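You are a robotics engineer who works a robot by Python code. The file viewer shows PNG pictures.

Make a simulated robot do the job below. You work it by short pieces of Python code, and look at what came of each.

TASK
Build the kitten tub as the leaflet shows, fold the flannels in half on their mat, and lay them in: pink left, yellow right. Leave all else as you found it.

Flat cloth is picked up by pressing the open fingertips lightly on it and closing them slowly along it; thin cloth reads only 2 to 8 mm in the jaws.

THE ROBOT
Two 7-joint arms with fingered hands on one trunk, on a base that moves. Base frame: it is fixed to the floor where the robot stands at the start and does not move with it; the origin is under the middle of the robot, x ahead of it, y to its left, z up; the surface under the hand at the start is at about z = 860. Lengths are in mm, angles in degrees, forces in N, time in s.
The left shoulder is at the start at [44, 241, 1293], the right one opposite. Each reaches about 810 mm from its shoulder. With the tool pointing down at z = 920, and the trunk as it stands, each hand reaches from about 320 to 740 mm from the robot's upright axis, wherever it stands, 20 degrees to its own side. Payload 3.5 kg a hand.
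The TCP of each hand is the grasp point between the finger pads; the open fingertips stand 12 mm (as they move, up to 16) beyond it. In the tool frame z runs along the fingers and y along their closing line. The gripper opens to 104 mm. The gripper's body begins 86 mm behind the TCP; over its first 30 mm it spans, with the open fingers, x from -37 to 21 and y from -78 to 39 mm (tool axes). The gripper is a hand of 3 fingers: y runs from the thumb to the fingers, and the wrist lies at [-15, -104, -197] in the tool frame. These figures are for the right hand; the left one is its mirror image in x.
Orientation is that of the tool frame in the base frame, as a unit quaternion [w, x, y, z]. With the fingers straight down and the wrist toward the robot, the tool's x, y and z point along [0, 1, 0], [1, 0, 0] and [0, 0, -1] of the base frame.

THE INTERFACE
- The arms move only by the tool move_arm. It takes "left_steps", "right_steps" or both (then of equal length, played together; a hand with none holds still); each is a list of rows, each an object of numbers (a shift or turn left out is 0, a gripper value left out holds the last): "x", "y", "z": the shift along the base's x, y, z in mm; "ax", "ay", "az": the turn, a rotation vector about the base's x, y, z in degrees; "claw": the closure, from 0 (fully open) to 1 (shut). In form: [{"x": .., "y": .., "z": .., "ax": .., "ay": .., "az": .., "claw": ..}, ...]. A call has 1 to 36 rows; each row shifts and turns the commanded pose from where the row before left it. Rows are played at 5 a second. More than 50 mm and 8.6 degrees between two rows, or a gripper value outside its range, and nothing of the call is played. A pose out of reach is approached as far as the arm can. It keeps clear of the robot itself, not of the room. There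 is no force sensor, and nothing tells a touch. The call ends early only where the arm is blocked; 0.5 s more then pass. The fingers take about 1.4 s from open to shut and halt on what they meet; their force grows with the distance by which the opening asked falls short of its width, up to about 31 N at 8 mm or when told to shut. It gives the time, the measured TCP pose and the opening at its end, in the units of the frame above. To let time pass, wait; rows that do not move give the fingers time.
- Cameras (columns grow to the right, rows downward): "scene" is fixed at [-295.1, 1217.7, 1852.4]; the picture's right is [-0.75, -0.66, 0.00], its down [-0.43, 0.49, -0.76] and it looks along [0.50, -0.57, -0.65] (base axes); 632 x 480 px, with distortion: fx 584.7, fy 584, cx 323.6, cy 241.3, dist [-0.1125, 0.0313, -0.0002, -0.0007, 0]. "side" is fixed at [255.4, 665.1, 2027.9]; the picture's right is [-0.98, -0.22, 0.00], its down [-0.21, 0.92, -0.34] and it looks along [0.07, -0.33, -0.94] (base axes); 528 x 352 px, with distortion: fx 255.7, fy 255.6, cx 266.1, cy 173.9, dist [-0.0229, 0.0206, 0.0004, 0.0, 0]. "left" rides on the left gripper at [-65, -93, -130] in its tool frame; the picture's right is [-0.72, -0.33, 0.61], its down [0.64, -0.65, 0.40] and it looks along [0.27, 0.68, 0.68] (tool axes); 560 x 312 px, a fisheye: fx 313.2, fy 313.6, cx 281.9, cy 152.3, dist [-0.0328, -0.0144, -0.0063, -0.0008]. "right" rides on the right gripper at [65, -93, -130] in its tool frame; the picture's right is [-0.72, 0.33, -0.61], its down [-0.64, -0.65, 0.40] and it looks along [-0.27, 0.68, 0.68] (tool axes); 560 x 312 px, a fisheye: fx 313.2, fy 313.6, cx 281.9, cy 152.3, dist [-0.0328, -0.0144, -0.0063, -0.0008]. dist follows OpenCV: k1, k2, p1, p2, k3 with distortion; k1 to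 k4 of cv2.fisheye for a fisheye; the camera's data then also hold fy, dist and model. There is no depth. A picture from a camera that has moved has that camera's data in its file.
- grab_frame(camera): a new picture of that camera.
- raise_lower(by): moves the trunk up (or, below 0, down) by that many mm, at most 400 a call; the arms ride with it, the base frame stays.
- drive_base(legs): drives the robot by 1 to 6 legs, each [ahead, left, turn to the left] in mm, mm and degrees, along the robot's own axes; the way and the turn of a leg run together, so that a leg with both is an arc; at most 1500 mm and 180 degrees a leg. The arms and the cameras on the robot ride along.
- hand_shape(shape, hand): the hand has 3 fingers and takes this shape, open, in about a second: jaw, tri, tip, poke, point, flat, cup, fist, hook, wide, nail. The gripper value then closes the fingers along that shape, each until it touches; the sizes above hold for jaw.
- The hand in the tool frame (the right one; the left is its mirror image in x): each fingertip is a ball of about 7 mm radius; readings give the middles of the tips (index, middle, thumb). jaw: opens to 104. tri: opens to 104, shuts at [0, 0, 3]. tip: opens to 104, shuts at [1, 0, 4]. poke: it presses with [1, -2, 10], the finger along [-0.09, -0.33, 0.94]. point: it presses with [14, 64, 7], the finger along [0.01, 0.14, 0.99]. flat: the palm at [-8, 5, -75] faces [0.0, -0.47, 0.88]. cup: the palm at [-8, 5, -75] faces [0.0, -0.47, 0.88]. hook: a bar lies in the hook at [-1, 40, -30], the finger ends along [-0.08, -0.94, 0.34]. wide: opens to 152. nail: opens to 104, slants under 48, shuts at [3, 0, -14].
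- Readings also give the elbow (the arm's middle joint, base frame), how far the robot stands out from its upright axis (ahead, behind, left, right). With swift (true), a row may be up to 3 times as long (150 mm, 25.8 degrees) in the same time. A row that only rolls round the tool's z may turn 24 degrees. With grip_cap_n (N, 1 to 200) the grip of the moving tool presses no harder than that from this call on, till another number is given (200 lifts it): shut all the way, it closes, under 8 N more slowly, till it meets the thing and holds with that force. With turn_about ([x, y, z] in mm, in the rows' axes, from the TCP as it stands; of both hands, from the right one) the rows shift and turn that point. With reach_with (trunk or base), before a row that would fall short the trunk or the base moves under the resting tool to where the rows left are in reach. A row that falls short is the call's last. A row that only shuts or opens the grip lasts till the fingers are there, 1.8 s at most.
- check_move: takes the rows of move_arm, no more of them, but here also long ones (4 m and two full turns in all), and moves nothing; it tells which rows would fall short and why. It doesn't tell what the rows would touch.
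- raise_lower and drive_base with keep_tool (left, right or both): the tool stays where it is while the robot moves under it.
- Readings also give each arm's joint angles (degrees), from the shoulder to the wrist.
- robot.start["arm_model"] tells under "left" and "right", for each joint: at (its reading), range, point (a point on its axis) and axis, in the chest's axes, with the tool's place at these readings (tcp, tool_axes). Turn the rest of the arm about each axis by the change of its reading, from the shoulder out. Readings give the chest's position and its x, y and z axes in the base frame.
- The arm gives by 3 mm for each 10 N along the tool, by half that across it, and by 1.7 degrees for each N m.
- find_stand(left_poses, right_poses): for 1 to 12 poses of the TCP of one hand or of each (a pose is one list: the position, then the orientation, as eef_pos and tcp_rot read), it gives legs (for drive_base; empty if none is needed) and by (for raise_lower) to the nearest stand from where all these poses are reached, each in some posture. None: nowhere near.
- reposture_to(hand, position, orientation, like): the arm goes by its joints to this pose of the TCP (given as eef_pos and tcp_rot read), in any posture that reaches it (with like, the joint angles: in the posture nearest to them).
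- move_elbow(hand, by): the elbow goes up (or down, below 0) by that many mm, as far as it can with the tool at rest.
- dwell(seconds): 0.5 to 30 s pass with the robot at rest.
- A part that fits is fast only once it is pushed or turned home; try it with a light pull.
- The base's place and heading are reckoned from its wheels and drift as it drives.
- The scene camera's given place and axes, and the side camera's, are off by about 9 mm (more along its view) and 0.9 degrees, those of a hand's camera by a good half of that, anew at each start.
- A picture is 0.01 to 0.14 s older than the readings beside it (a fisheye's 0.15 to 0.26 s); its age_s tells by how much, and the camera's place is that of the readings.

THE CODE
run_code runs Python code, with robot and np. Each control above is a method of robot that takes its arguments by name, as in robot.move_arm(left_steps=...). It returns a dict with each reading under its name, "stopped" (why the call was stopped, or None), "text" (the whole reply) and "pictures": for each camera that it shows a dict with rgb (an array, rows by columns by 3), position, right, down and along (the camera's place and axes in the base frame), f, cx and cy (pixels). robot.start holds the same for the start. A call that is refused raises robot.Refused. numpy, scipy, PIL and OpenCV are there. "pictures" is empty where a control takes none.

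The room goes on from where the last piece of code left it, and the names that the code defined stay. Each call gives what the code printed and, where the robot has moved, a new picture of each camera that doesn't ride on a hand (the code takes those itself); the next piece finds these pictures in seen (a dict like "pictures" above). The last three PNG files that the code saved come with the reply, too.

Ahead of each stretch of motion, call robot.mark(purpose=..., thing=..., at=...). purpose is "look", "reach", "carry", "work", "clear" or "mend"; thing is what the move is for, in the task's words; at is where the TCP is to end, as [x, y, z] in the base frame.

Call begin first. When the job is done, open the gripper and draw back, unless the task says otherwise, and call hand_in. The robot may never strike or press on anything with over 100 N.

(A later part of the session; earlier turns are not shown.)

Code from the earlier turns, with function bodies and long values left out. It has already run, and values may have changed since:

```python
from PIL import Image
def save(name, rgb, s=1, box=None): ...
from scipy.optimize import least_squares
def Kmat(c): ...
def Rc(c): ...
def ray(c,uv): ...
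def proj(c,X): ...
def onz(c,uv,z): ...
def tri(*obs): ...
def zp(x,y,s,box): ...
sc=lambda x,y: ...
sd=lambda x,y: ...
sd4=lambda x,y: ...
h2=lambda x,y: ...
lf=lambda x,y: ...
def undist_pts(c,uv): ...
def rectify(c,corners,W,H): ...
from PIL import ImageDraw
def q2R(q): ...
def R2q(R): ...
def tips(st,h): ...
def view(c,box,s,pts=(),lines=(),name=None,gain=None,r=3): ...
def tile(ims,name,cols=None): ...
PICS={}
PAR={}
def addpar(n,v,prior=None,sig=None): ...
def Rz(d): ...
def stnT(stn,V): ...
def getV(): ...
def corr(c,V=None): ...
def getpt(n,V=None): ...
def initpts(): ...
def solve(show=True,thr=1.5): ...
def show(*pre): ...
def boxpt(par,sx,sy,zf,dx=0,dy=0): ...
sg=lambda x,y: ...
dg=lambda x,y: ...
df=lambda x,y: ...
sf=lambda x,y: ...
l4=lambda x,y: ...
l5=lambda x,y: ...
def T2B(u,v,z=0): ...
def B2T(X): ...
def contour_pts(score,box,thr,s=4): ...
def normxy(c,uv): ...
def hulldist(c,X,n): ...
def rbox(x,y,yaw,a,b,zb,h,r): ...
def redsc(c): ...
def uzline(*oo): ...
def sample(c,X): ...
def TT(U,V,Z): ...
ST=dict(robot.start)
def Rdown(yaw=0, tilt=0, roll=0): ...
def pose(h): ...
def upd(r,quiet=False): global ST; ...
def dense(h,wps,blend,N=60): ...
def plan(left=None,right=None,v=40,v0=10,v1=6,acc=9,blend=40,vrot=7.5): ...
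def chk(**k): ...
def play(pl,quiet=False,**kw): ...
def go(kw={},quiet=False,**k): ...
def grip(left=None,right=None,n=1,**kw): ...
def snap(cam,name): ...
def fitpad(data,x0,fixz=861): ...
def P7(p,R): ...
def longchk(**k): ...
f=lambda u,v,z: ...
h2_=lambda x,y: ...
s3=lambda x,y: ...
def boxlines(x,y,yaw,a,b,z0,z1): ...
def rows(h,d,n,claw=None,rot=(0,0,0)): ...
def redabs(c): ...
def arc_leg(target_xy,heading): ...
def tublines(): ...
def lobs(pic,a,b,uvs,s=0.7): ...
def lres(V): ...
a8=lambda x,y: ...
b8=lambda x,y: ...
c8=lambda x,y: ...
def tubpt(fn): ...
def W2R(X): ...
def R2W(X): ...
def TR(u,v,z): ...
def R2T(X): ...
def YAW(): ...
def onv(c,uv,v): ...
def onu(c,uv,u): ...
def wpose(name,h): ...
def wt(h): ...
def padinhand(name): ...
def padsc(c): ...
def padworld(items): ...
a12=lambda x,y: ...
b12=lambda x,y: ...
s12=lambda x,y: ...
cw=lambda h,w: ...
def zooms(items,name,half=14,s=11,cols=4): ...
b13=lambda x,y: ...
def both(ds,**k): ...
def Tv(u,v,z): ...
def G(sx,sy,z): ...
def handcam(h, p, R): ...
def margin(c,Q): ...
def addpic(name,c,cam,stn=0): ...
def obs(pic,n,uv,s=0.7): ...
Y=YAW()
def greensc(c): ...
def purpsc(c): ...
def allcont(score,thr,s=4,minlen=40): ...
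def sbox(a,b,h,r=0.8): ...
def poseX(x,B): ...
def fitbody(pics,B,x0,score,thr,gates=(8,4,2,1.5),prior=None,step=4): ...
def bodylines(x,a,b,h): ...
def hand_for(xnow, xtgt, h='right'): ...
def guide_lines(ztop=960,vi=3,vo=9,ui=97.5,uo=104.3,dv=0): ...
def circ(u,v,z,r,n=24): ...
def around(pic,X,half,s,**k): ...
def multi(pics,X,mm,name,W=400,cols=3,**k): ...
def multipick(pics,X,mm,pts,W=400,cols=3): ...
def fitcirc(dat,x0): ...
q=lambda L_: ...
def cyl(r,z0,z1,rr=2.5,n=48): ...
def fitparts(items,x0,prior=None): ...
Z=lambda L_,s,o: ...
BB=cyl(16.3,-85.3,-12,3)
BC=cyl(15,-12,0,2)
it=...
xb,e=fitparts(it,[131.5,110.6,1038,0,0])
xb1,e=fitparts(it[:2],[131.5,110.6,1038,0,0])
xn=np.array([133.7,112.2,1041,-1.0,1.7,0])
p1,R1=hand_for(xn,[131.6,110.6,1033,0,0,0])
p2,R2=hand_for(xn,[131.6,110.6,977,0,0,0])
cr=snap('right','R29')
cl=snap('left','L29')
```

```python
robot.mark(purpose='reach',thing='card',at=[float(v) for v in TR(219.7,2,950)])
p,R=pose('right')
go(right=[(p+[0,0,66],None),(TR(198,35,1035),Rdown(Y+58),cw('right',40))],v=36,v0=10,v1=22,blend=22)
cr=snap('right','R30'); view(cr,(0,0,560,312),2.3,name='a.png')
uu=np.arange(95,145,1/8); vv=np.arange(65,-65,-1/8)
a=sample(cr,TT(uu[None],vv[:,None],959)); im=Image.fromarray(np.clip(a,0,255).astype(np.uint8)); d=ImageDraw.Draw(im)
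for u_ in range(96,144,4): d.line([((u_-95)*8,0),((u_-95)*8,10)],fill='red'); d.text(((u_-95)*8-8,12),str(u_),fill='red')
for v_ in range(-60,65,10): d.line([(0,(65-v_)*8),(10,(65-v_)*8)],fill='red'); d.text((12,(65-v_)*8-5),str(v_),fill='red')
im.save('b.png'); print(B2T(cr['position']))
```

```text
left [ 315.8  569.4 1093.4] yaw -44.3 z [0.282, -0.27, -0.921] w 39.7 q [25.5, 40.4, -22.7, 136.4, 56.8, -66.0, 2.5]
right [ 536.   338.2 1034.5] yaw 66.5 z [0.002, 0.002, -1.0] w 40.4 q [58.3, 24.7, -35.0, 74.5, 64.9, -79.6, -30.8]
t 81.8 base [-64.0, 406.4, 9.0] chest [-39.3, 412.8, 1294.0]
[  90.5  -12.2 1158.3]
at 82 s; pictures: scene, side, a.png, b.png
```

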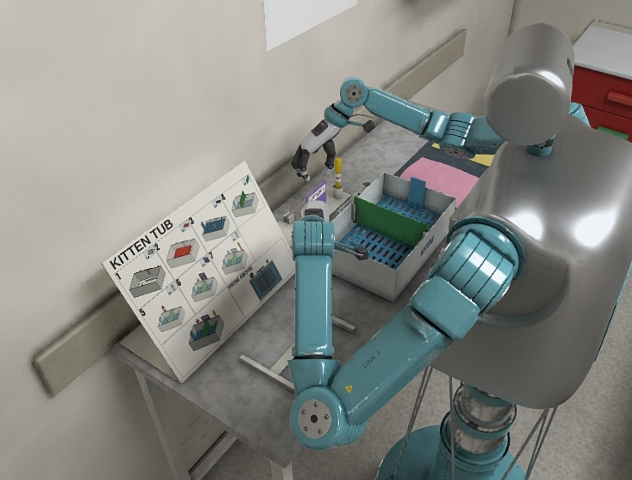

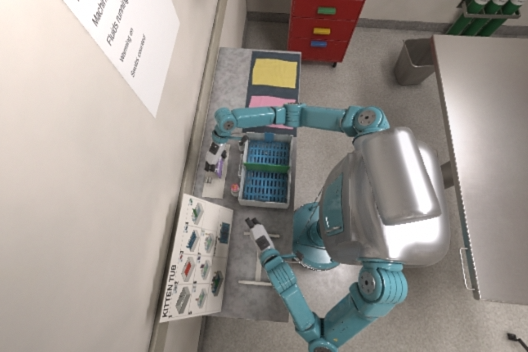

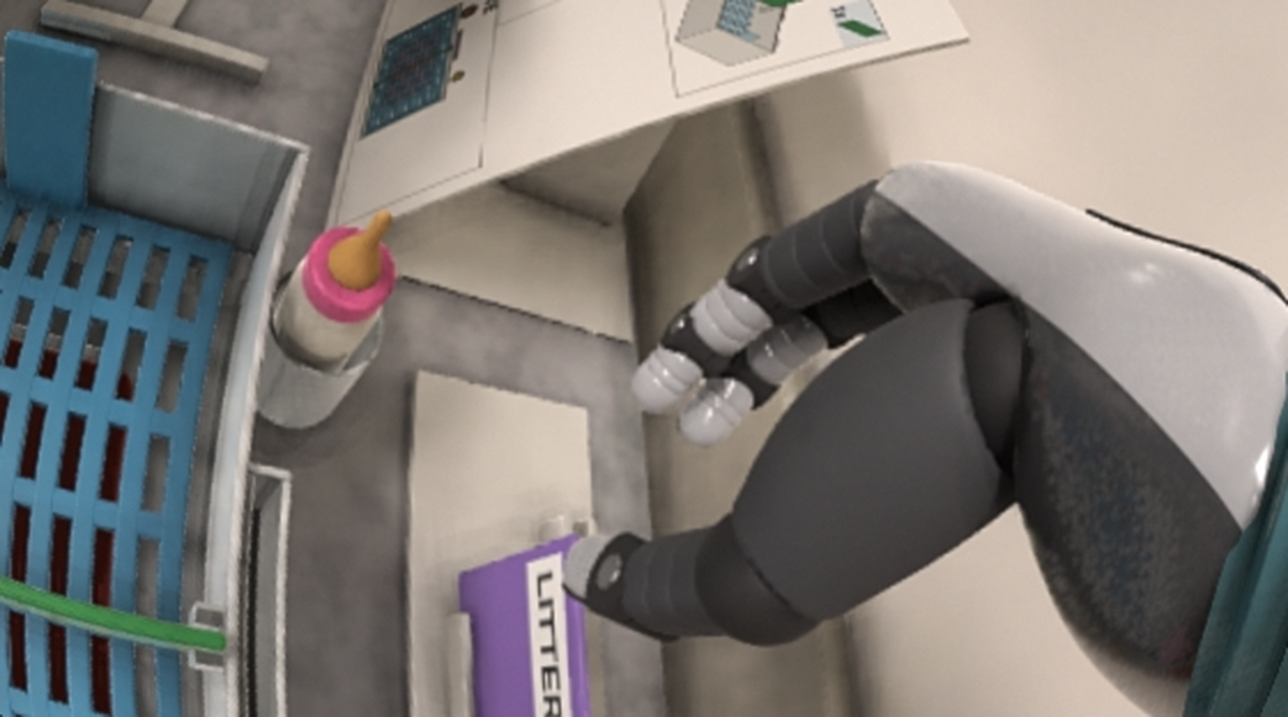

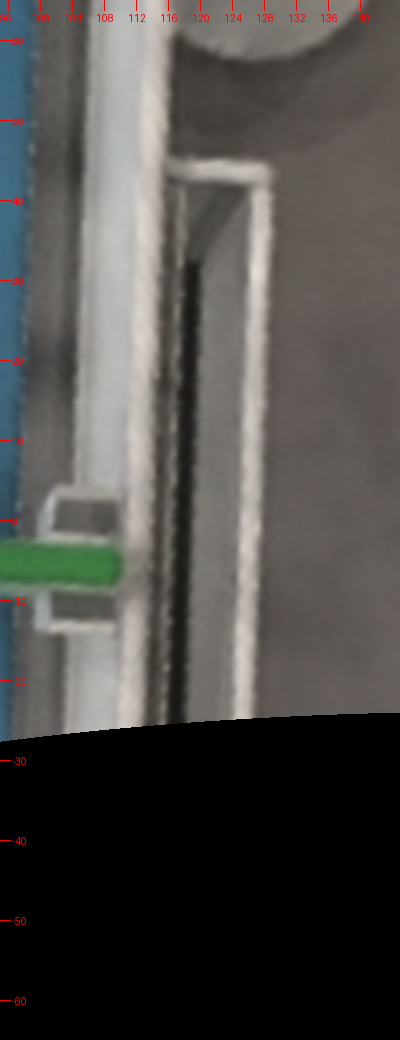

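```python
def topview(c,ur,vr,z,k=8,du=4,dv=10):
    uu=np.arange(ur[0],ur[1],1/k); vv=np.arange(vr[1],vr[0],-1/k)
    a=sample(c,TT(uu[None],vv[:,None],z)); im=Image.fromarray(np.clip(a,0,255).astype(np.uint8)); d=ImageDraw.Draw(im)
    for u_ in range(int(np.ceil(ur[0]/du))*du,int(ur[1]),du): x=(u_-ur[0])*k; d.line([(x,0),(x,10)],fill='red'); d.text((x-8,12),str(u_),fill='red')
    for v_ in range(int(np.ceil(vr[0]/dv))*dv,int(vr[1]),dv): y=(vr[1]-v_)*k; d.line([(0,y),(10,y)],fill='red'); d.text((12,y-5),str(v_),fill='red')
    return im
cr=snap('right','R30'); print(B2T(cr['position']))
tile([topview(cr,(92,140),(-30,62),959,11),view(cr,(85,190,145,312),8.3)],'a.png')
view(cr,(0,0,560,312),2.3,lines=tublines()[1:2]+[[getpt('crdBL'),getpt('crdTL'),getpt('crdTR')]],name='b.png')
```

```text
[  90.5  -12.2 1158.3]
at 82 s; pictures: a.png, b.png
```

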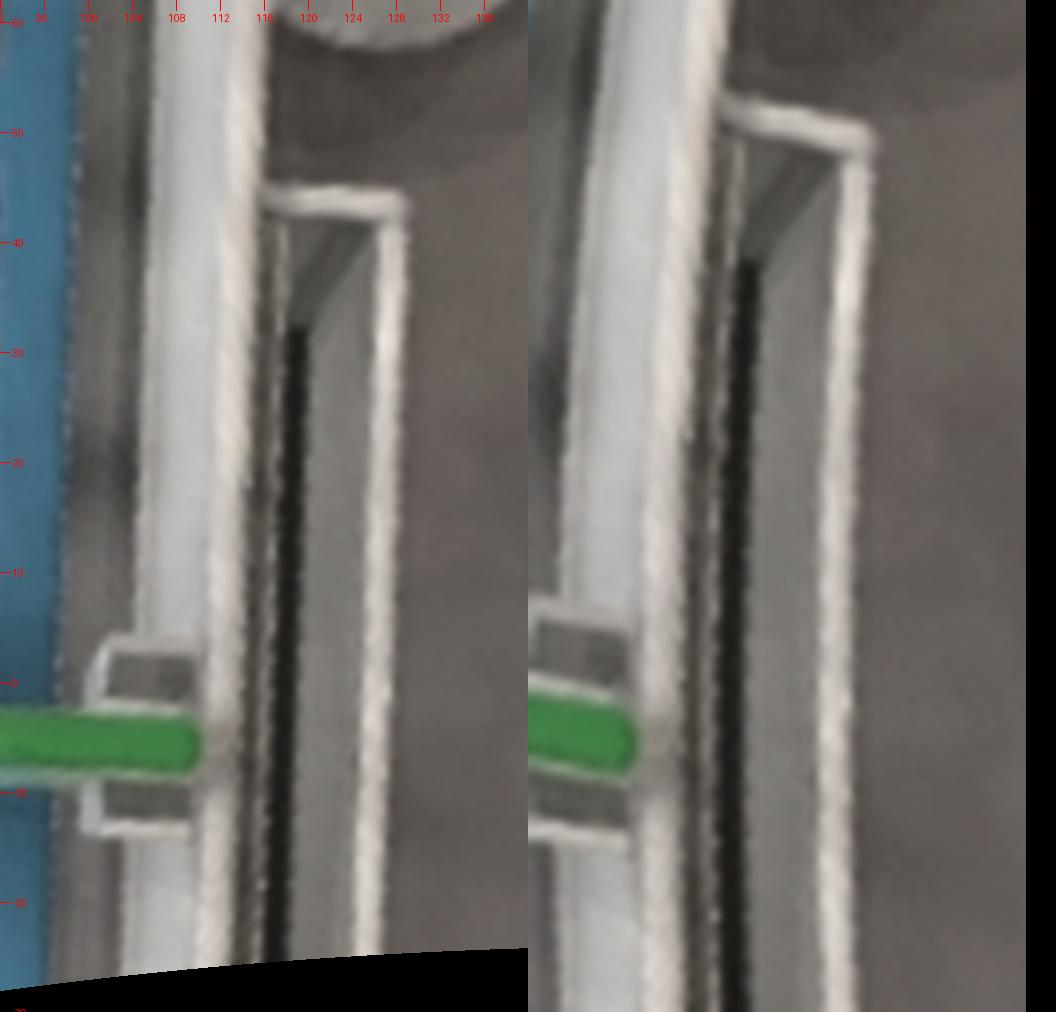

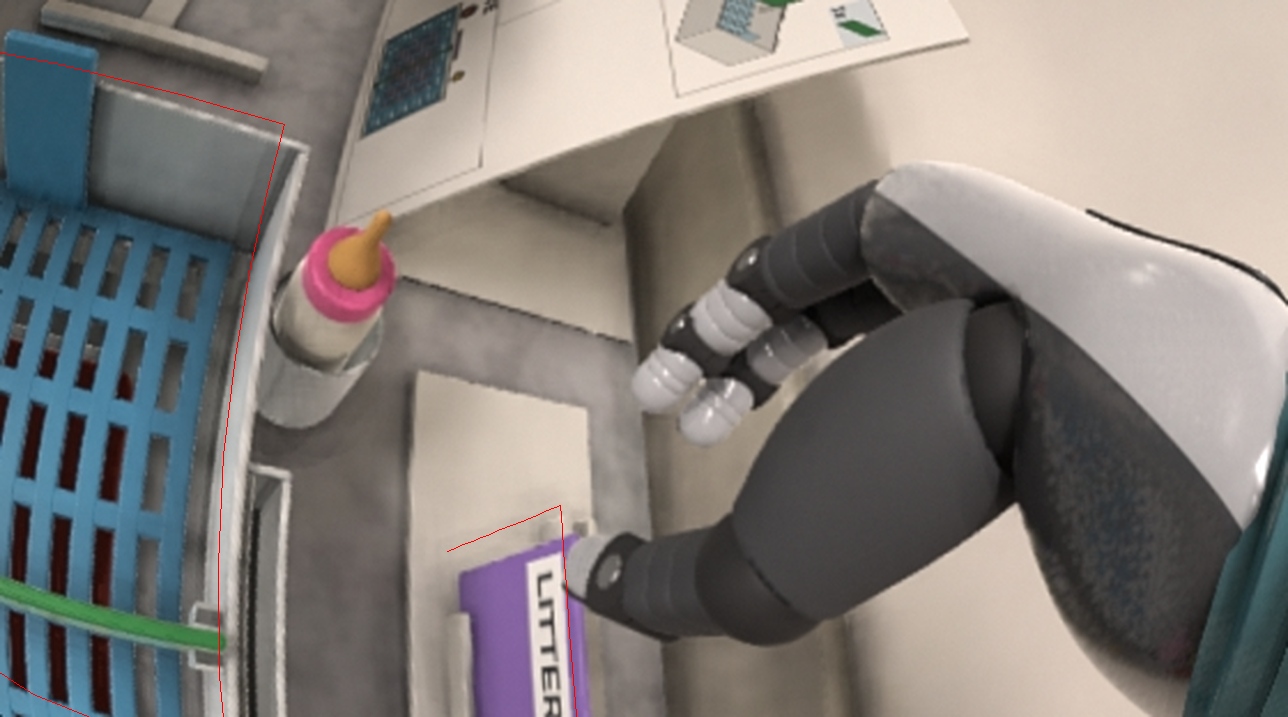

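```python
def pnp(pic,pts,lines=(),sig=(3,15)):
    if 'n_'+pic not in PAR: addpar('n_'+pic,np.zeros(6),sig=[sig[0]]*3+[sig[1]]*3)
    c0=PICS[pic]; Ld=[(np.array(a),np.array(b),ray(c0,np.array(uv))@Rc(c0).T) for a,b,uv in lines]
    def f(x):
        V=getV(); V['n_'+pic]=x; c=corr(pic,V); r=[(proj(c,getpt(n) if isinstance(n,str) else n)-uv) for n,uv in pts]
        for a,b,d in Ld:
            n=np.cross(a-c['position'],b-c['position']); r.append(d@(Rc(c)@n/np.linalg.norm(n))*c['f'])
        return np.concatenate(r+[x[:3]/sig[0]*0.7,x[3:]/sig[1]*0.7])
    s=least_squares(f,PAR['n_'+pic]['v'],loss='soft_l1'); PAR['n_'+pic]['v']=s.x; print(pic,np.round(s.x,2).tolist(),np.round(s.fun[:-6],1)); return corr(pic)
q1=lambda x,y: np.array(zp(x,y,2.3,(0,0)))
cr=pnp('R30',[('tubTFL',q1(308,146)),('trayFL',q1(587,407)),('trayNL',q1(416,370)),('crdBL',q1(459,574)),('leafTR',q1(969,40)),(T2B(104.3,-0.3,963.8),q1(225,640))],
  [(getpt('tubTFL'),getpt('tubTFR'),[q1(263,320),q1(247,465),q1(238,600),q1(238,700)]),(getpt('tubTFL'),getpt('tubTNL'),[q1(105,81),q1(200,111)])])
tile([topview(cr,(92,140),(-25,62),959,11)],'a.png'); print(B2T(cr['position']))
```

```text
R30 [-0.82, 0.66, 1.43, -4.17, -6.82, -1.54] [-0.1 -0.9 -0.4  0.3  0.4  0.5  0.6 -1.6 -0.4  0.2 -0.3  0.6  1.7 -0.4 -0.3  0.   0.5 -0.4]
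[  85.    -6.3 1159.5]
at 82 s; pictures: a.png
```

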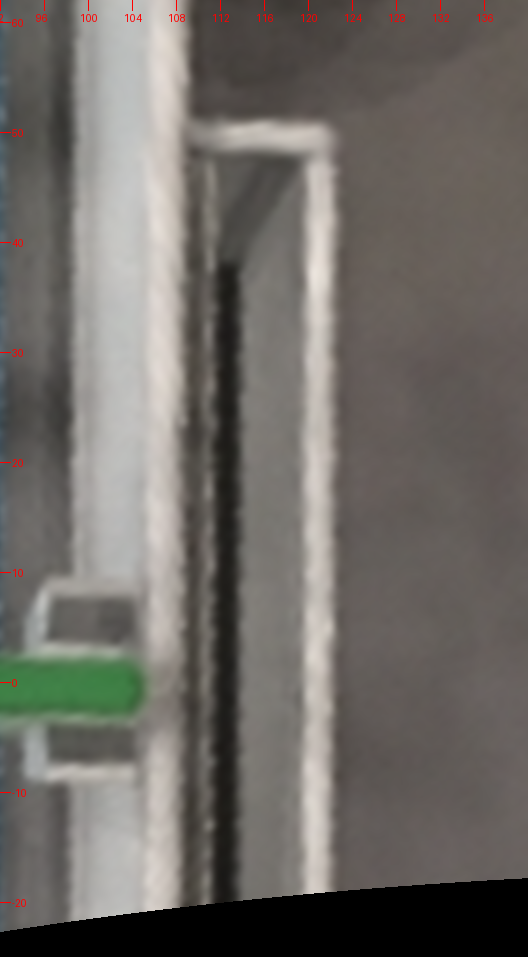

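```python
Rk=Rdown(Y-0.9)
go(right=[(TR(219,4,1000),Rdown(Y+4),cw('right',32)),(TR(220,2,975),Rk,cw('right',28)),(TR(220,2,949.5),Rk,cw('right',26))],v=36,v0=22,v1=4,acc=7,blend=[15,10],kw=dict(grip_cap_n=200))
cr=snap('right','R31')
play(dict(right_steps=[dict(claw=cw('right',12)),dict(claw=1.0),dict(claw=1.0)])); print(R2T(pose('right')[0]),ST['right_fingertips'])
cr=snap('right','R32'); cl=snap('left','L32')
ln=[[getpt('crdBL'),getpt('crdTL'),getpt('crdTR')]]
view(cr,(0,0,560,312),2.3,wt('right'),ln,name='a.png'); view(cl,(240,50,420,230),6,wt('right'),name='b.png')
```

```text
left [ 315.8  569.5 1093.3] yaw -44.3 z [0.282, -0.27, -0.921] w 39.7 q [25.5, 40.4, -22.7, 136.4, 56.8, -66.0, 2.5]
right [564.7 312.8 951.4] yaw 8.2 z [-0.0, 0.003, -1.0] w 27.2 q [46.2, 20.5, -36.6, 80.4, 20.2, -73.6, 31.6]
t 84.7 base [-64.0, 406.4, 9.0] chest [-39.3, 412.9, 1294.0]
left [ 315.9  569.6 1093.3] yaw -44.3 z [0.282, -0.27, -0.921] w 39.7 q [25.5, 40.4, -22.7, 136.4, 56.8, -66.0, 2.5]
right [565.  312.6 951.5] yaw 8.2 z [-0.0, 0.003, -1.0] w 7.2 q [46.1, 20.6, -36.6, 80.5, 20.2, -73.5, 31.6]
t 86.6 base [-63.9, 406.4, 9.0] chest [-39.2, 412.9, 1294.0]
[221.8   3.8 951.5] [[6.3, 8.0, 2.9], [-10.3, 9.0, 1.2], [0.6, -4.9, -0.4]]
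at 87 s; pictures: scene, side, a.png, b.png
```

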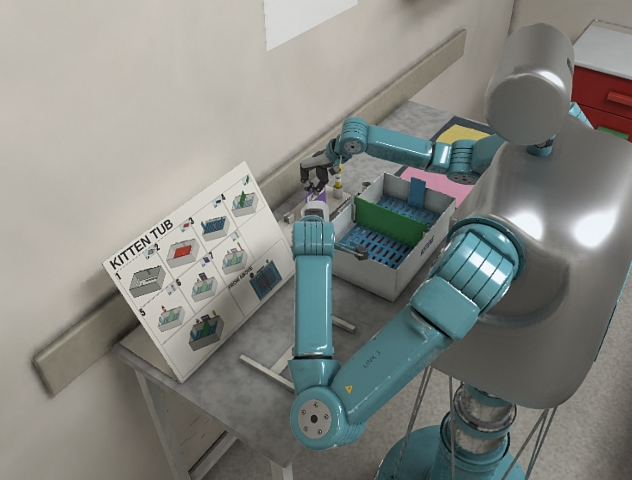

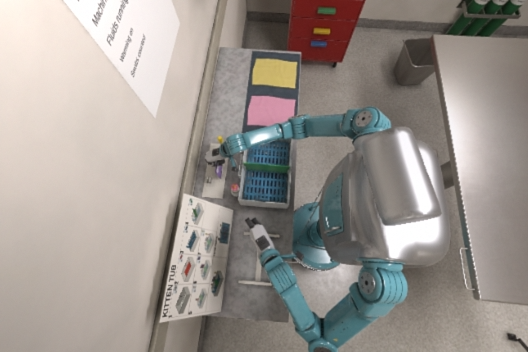

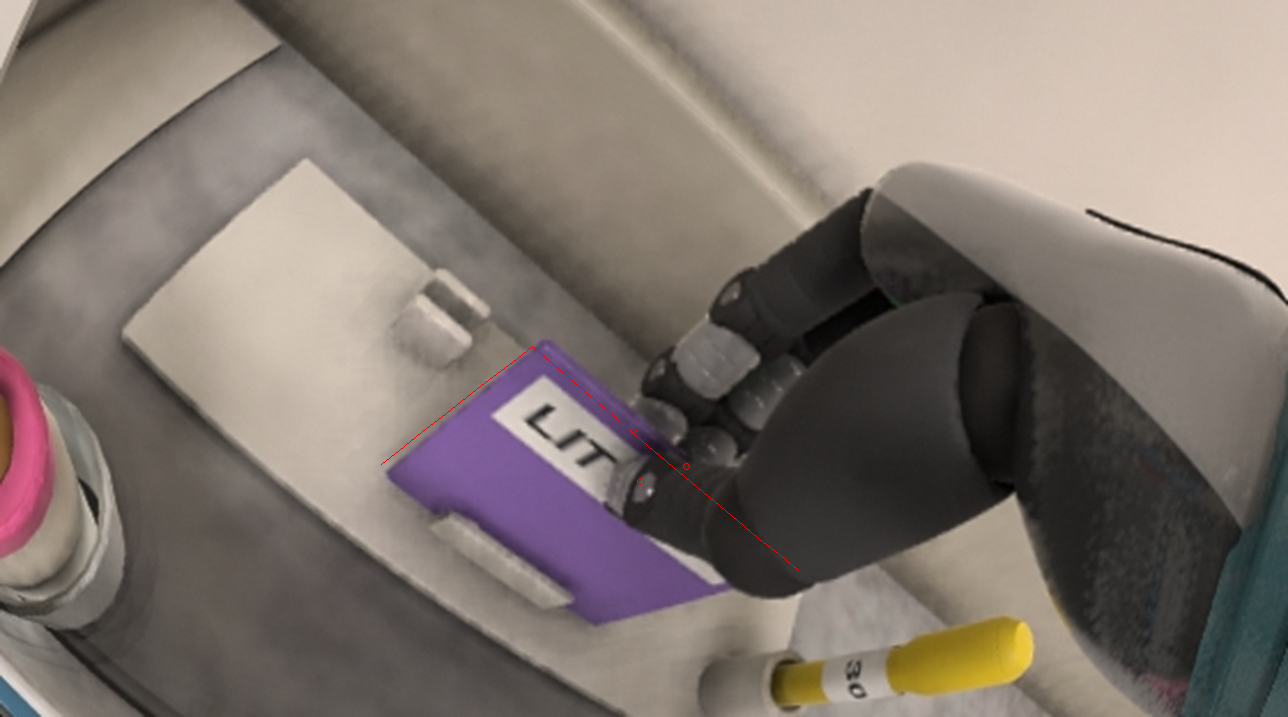

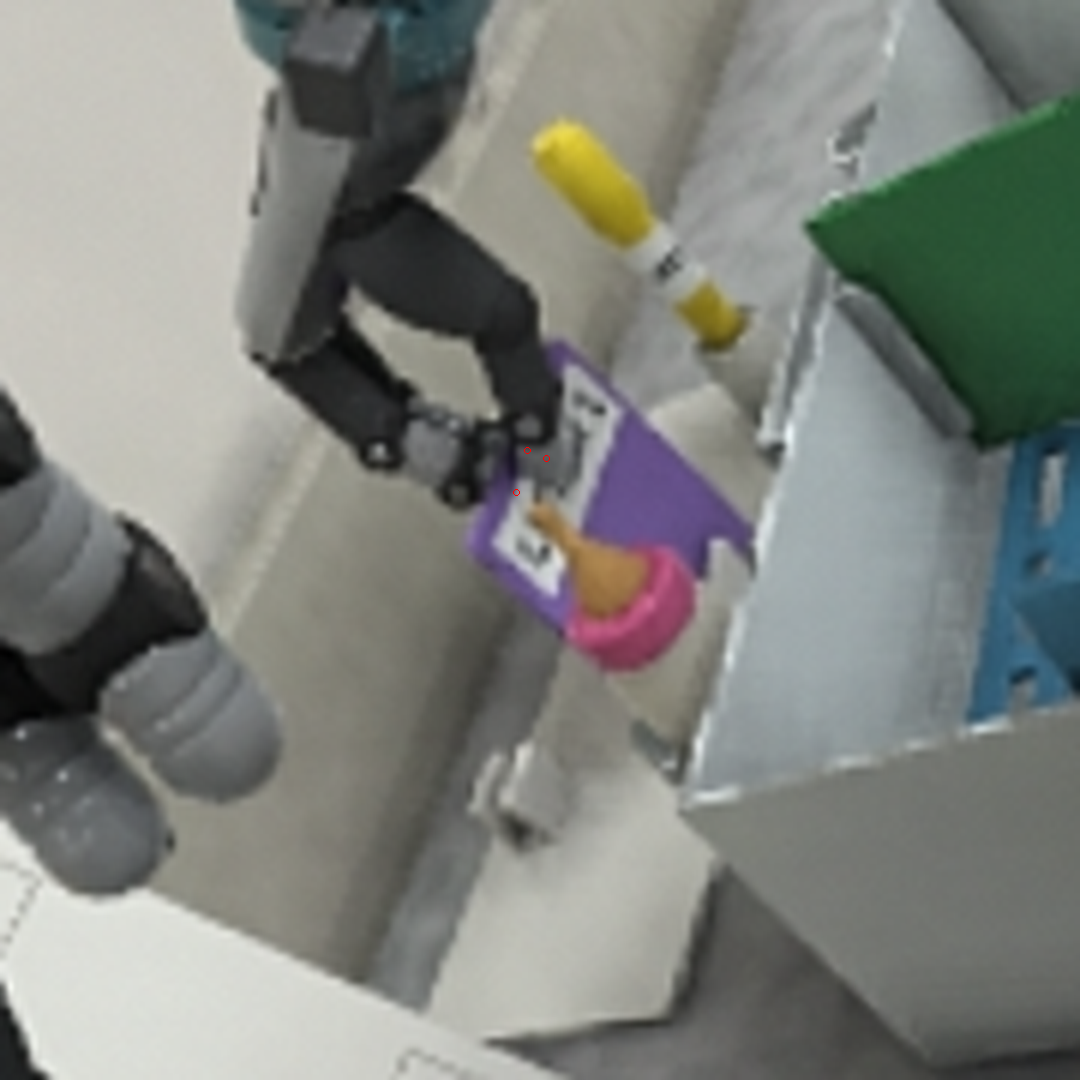

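```python
robot.mark(purpose='carry',thing='card',at=[float(v) for v in TR(116,2,1001)])
p=pose('right')[0]; go(right=[(p+[0,0,60],)],v=18,v0=5,v1=7,acc=4); print(R2T(pose('right')[0]),ST['right_fingertips'])
cr=snap('right','R33'); cl=snap('left','L33')
CB=sbox(2.2,43.5,97.5,1.0); PT={'R':24,'L':26,'S':24,'D':14}
for pics,x0 in((['R31'],[221,0.5,960,0,-1,-0.9]),(['R33'],[223,0.5,1020,0,0,-0.9]),(['R33','L33'],[223,0.5,1020,0,0,-0.9])):
    xc,e=fitbody(pics,CB,x0,purpsc,PT,gates=(10,5,3,1.5)); print(pics,np.round(xc,2).tolist(),e)
view(cr,(100,100,400,312),4.2,lines=bodylines(xc,2.2,43.5,97.5),name='a.png'); view(cl,(240,40,420,220),6,lines=bodylines(xc,2.2,43.5,97.5),name='b.png')
```

```text
left [ 315.8  569.6 1093.4] yaw -44.3 z [0.282, -0.27, -0.921] w 39.7 q [25.6, 40.4, -22.7, 136.5, 56.8, -66.0, 2.5]
right [ 565.6  312.5 1010.9] yaw 8.2 z [-0.0, 0.003, -1.0] w 7.3 q [51.3, 21.8, -36.0, 85.4, 23.6, -82.1, 32.0]
t 88.2 base [-64.0, 406.4, 9.0] chest [-39.2, 413.0, 1293.5]
[ 222.4    3.6 1010.9] [[7.0, 8.0, 1.9], [-10.9, 8.6, 1.9], [0.6, -4.9, -0.4]]
['R31'] [211.85, 0.58, 967.1, -2.12, -7.18, -2.4] [(211, 0.5, -0.05)]
['R33'] [222.88, 1.37, 1022.07, -0.63, 3.12, 0.84] [(285, 0.39, 0.0)]
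['R33', 'L33'] [223.53, 1.19, 1021.16, -0.69, 3.33, 0.57] [(286, 0.41, 0.02), (112, 0.61, -0.14)]
at 88 s; pictures: scene, side, a.png, b.png
```

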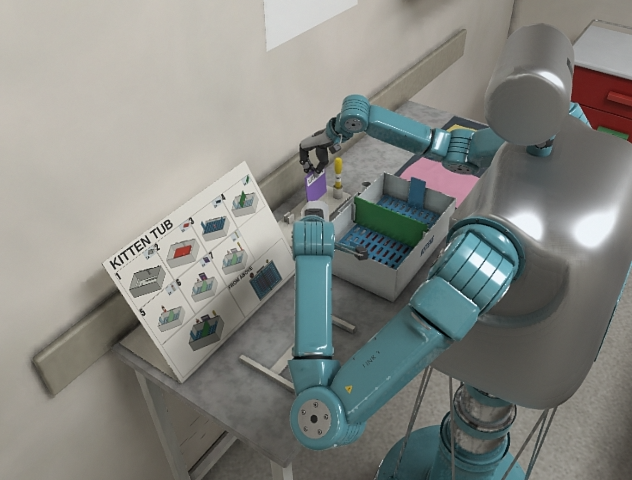

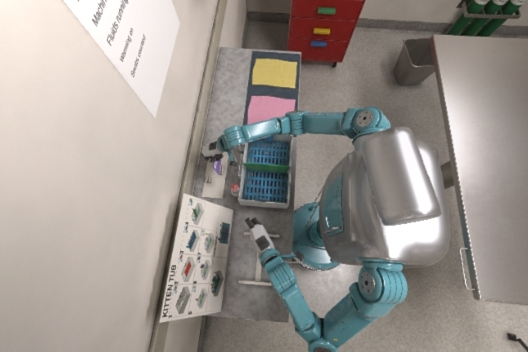

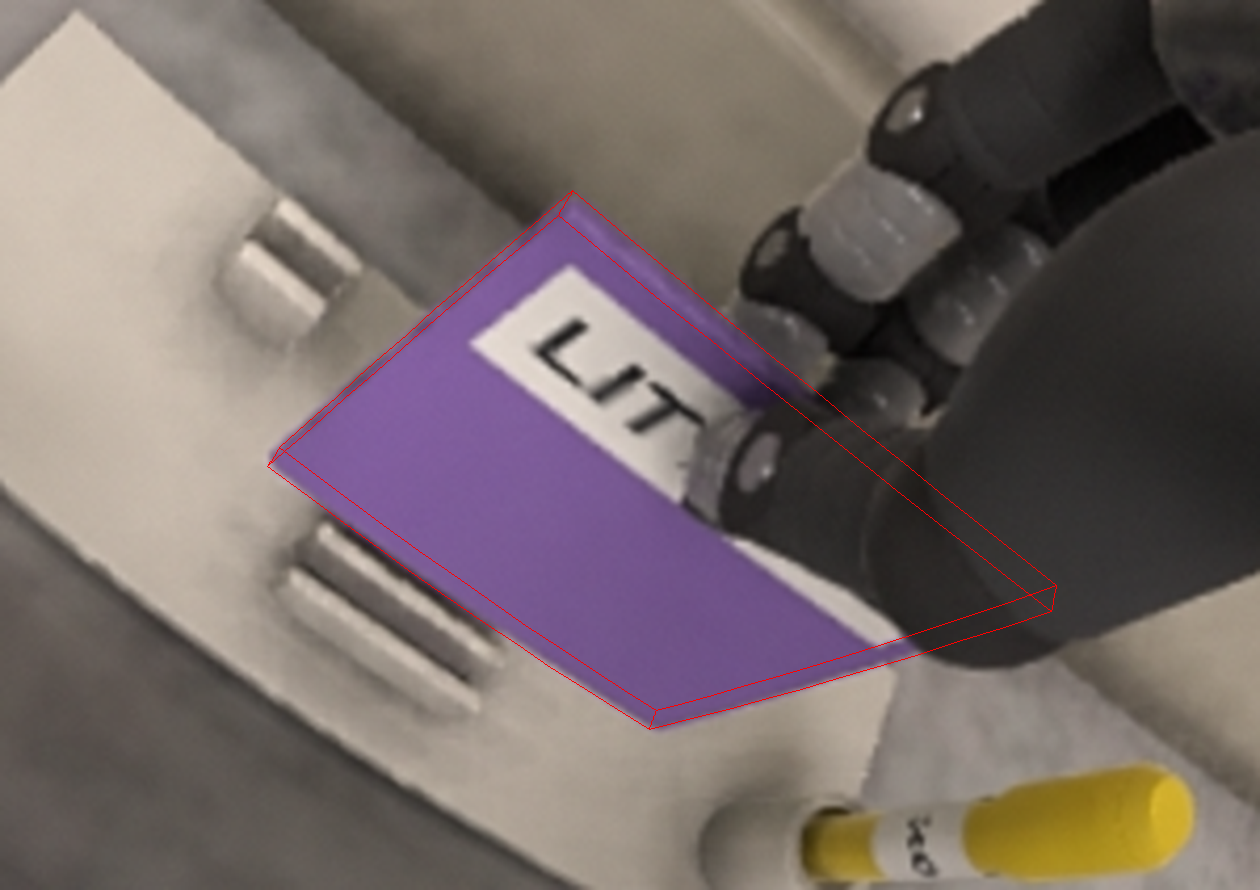

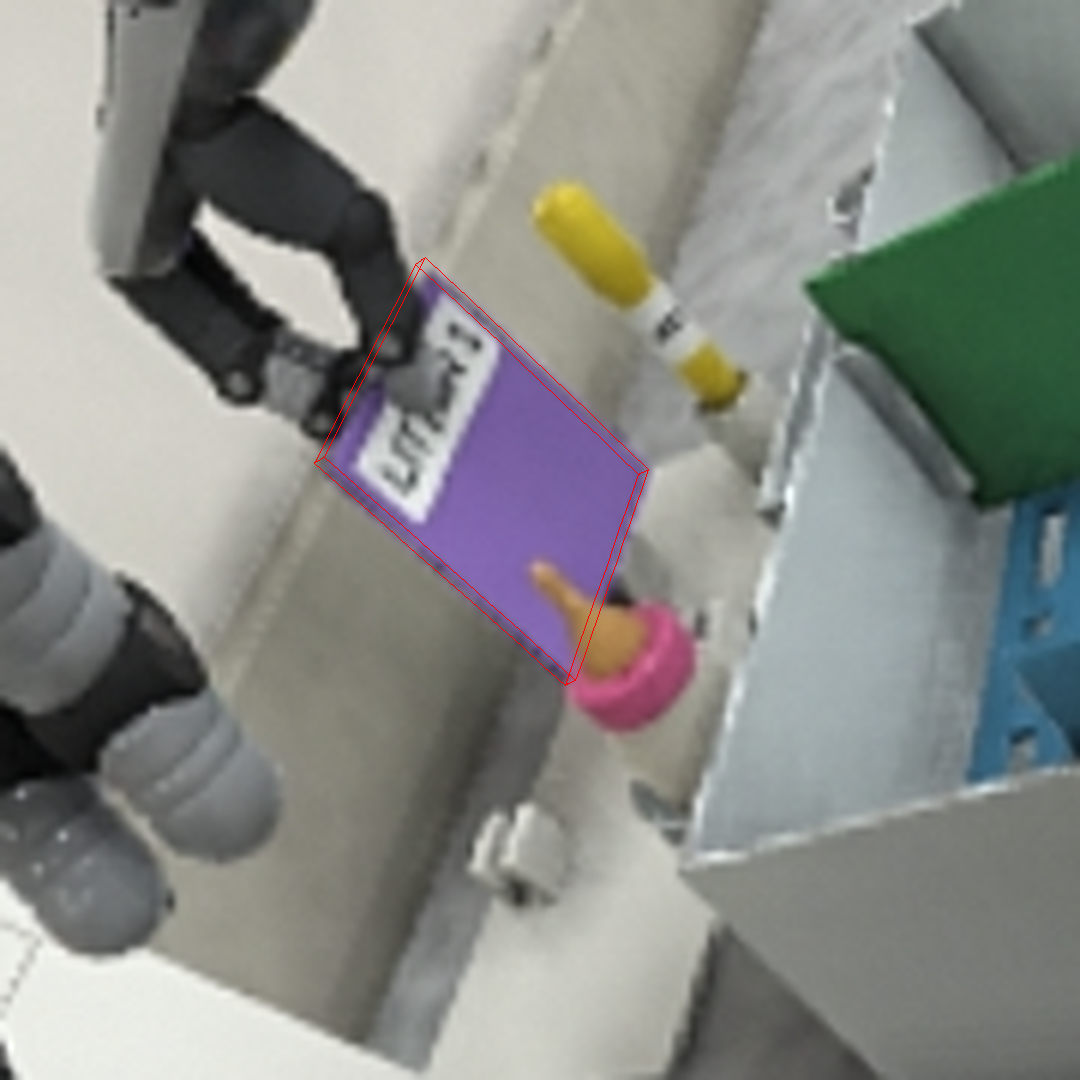

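```python
xn=np.array([223.3,1.2,1021,-0.6,3.2,0.6])
pT,RT=hand_for(xn,[116.3,0,1066,0,0,0]); p,R=pose('right')
go(right=[(p+Tv(-15,0,62),None),(pT+Tv(3,0,20),RT),(pT,RT)],v=26,v0=8,v1=3,acc=5,blend=[35,14])
cr=snap('right','R34'); cl=snap('left','L34')
for pics in(['R34'],['R34','L34']):
    xc,e=fitbody(pics,CB,[116.3,0,1066,0,0,0],purpsc,PT,gates=(10,5,3,1.5)); print(pics,np.round(xc,2).tolist(),e,B2T(poseX(xc,np.array([[0,43.5,-97.5],[0,-43.5,-97.5]]))))
pk_=[[T2B(a,b,959) for a,b in[(112.5,48.3),(119.7,48.3),(119.7,-48.3),(112.5,-48.3)]],[T2B(104.3,163,963.8),T2B(104.3,-163,963.8)],[T2B(107.8,163,963.8),T2B(107.8,-163,963.8)]]
tile([view(cr,(130,150,310,312),4),view(cr,(130,150,310,312),4,lines=pk_)],'a.png'); tile([view(cl,(300,20,410,170),6),view(cl,(300,20,410,170),6,lines=pk_+bodylines(xc,2.2,43.5,97.5))],'b.png')
```

```text
left [ 315.8  569.5 1093.3] yaw -44.3 z [0.282, -0.27, -0.921] w 39.7 q [25.6, 40.4, -22.7, 136.5, 56.8, -66.0, 2.6]
right [ 461.   296.6 1056.9] yaw 7.5 z [0.055, 0.018, -0.998] w 6.9 q [40.8, 30.3, -31.6, 119.2, 23.5, -98.6, 41.9]
t 90.6 base [-64.0, 406.4, 9.0] chest [-39.3, 412.9, 1293.5]
['R34'] [115.67, -0.68, 1067.11, -0.27, -0.12, -0.16] [(278, 0.45, 0.01)] [[116.   42.4 969.4]
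 [115.8 -44.6 969.8]]
['R34', 'L34'] [116.02, -0.75, 1066.79, -0.29, 0.0, -0.16] [(278, 0.45, 0.04), (83, 0.69, -0.07)] [[116.1  42.3 969.1]
 [115.9 -44.7 969.5]]
at 91 s; pictures: scene, side, a.png, b.png
```

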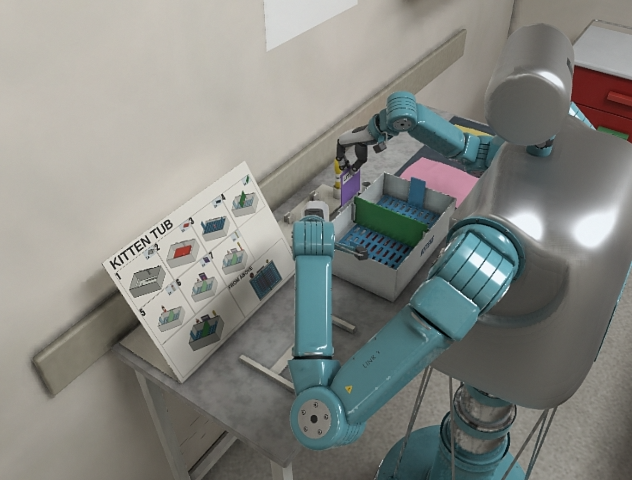

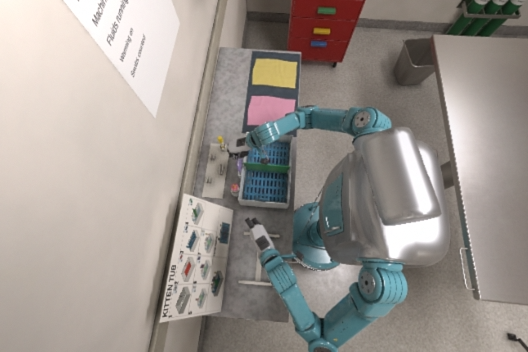

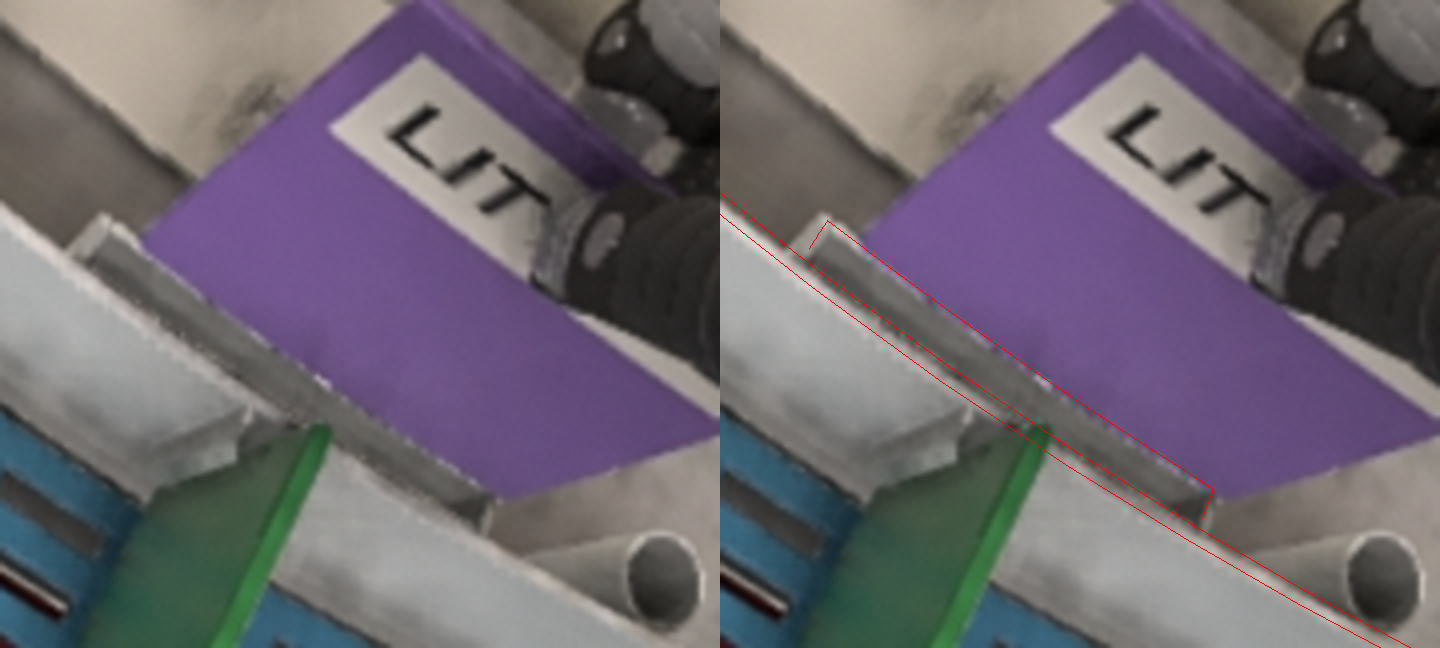

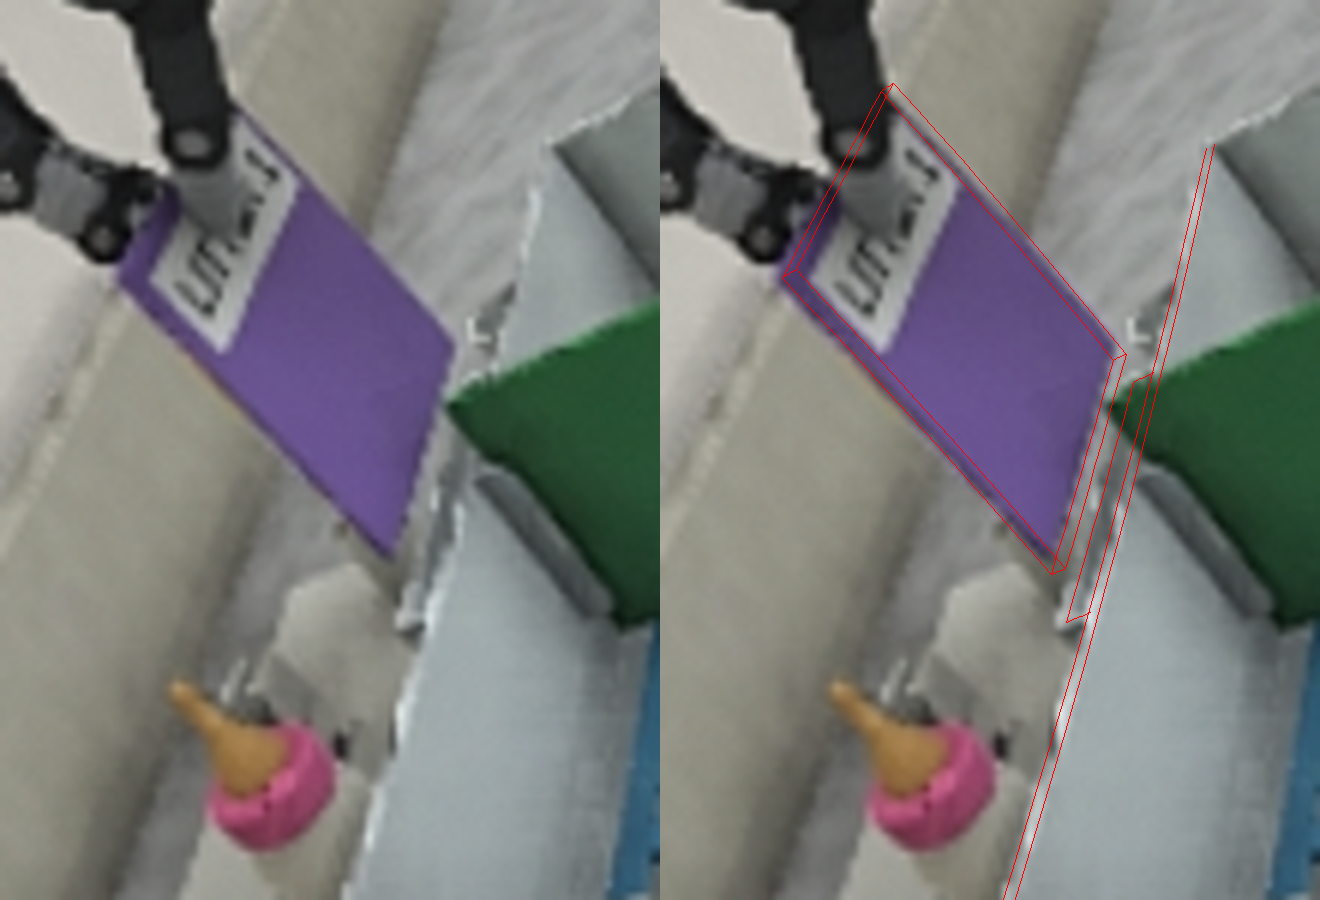

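```python
p,R=pose('right'); d=Tv(-0.2,0.9,0)
go(right=[(p+d+[0,0,-4],),(p+d+[0,0,-24],)],v=6,v0=4,v1=4,blend=2)
cr=snap('right','R35'); cl=snap('left','L35')
xc,e=fitbody(['R35'],CB,[116,0,1043,0,0,0],purpsc,PT,gates=(5,3,1.5)); print(np.round(xc,2).tolist(),e,R2T(pose('right')[0]),p[2]-24)
view(cr,(130,120,350,312),4.5,name='a.png'); view(cl,(300,20,410,170),6,name='b.png')
```

```text
left [ 314.6  569.9 1094. ] yaw -44.3 z [0.283, -0.272, -0.92] w 39.7 q [25.5, 40.4, -22.7, 136.4, 56.8, -66.0, 2.5]
right [ 460.2  297.7 1043.2] yaw 7.4 z [0.072, 0.025, -0.997] w 6.8 q [38.6, 30.5, -32.1, 118.8, 21.6, -95.5, 42.1]
t 92.0 base [-63.9, 406.4, 9.0] chest [-39.4, 412.3, 1294.1]
[129.41, -2.62, 1022.41, -0.4, 3.21, -13.31] [(147, 0.42, -0.05)] [ 115.9    4.9 1043.2] 1032.9
at 92 s; pictures: scene, side, a.png, b.png
```

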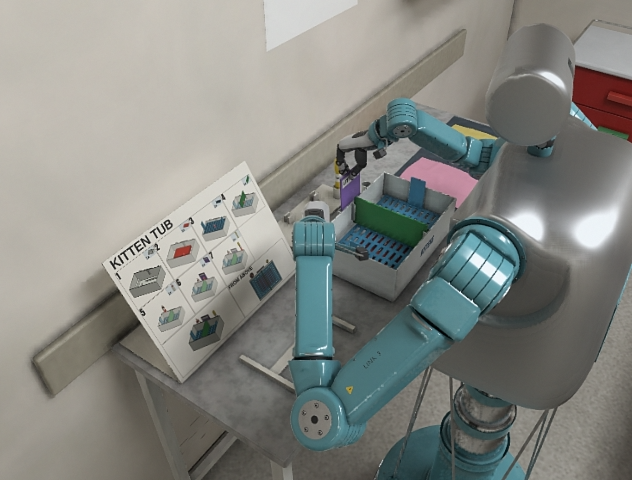

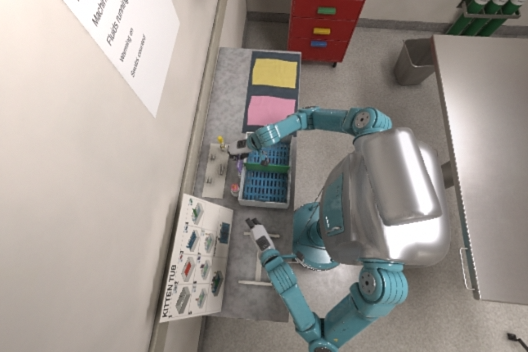

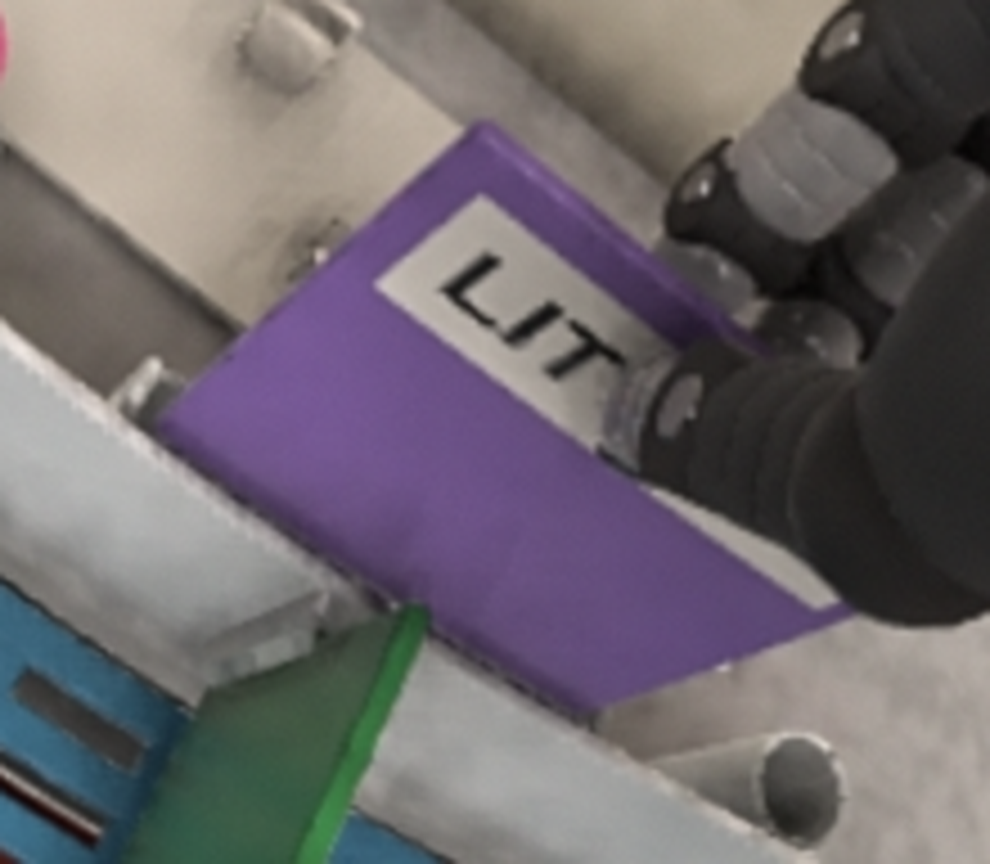

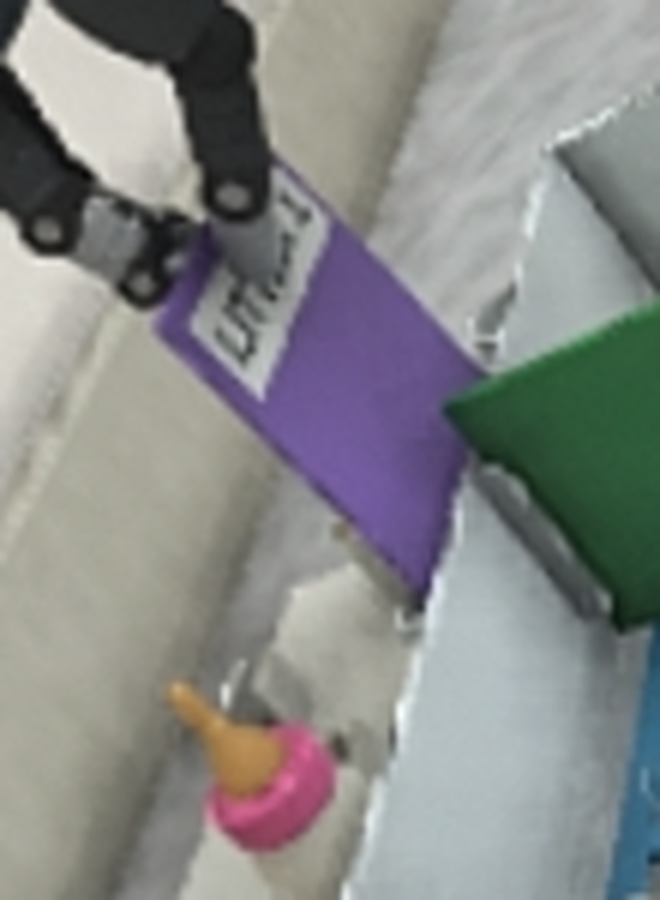

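```python
xc,e=fitbody(['R35'],CB,[117,1,1053,0,1,0],purpsc,PT,gates=(12,8,5,3,1.5),prior=lambda x:np.array([(x[2]-1053)/0.7])); print(np.round(xc,2).tolist(),e,B2T(poseX(xc,np.array([[0,43.5,-97.5],[0,-43.5,-97.5]]))))
print(B2T(cr['position']),ST['right_fingertips'])
tile([topview(corr('R34'),(95,135),(-60,60),959,8),topview(cr,(95,135),(-60,60),959,8),topview(corr('R30'),(95,135),(-60,60),959,8),topview(corr('R27'),(95,135),(-60,60),959,8)],'a.png')
view(corr('R30'),(95,195,135,255),16,name='b.png',gain=(0,200))
print(B2T(corr('R34')['position']))
```

```text
[116.99, 1.61, 1056.58, -0.79, 0.45, -0.01] [(282, 0.52, 0.01)] [[116.2  43.8 958.5]
 [116.2 -43.2 959.7]]
[  15.6   70.2 1161.5] [[5.4, 7.5, 3.7], [-10.7, 7.7, 1.6], [1.1, -3.9, 0.2]]
[  15.6   68.2 1175.2]
at 92 s; pictures: a.png, b.png
```

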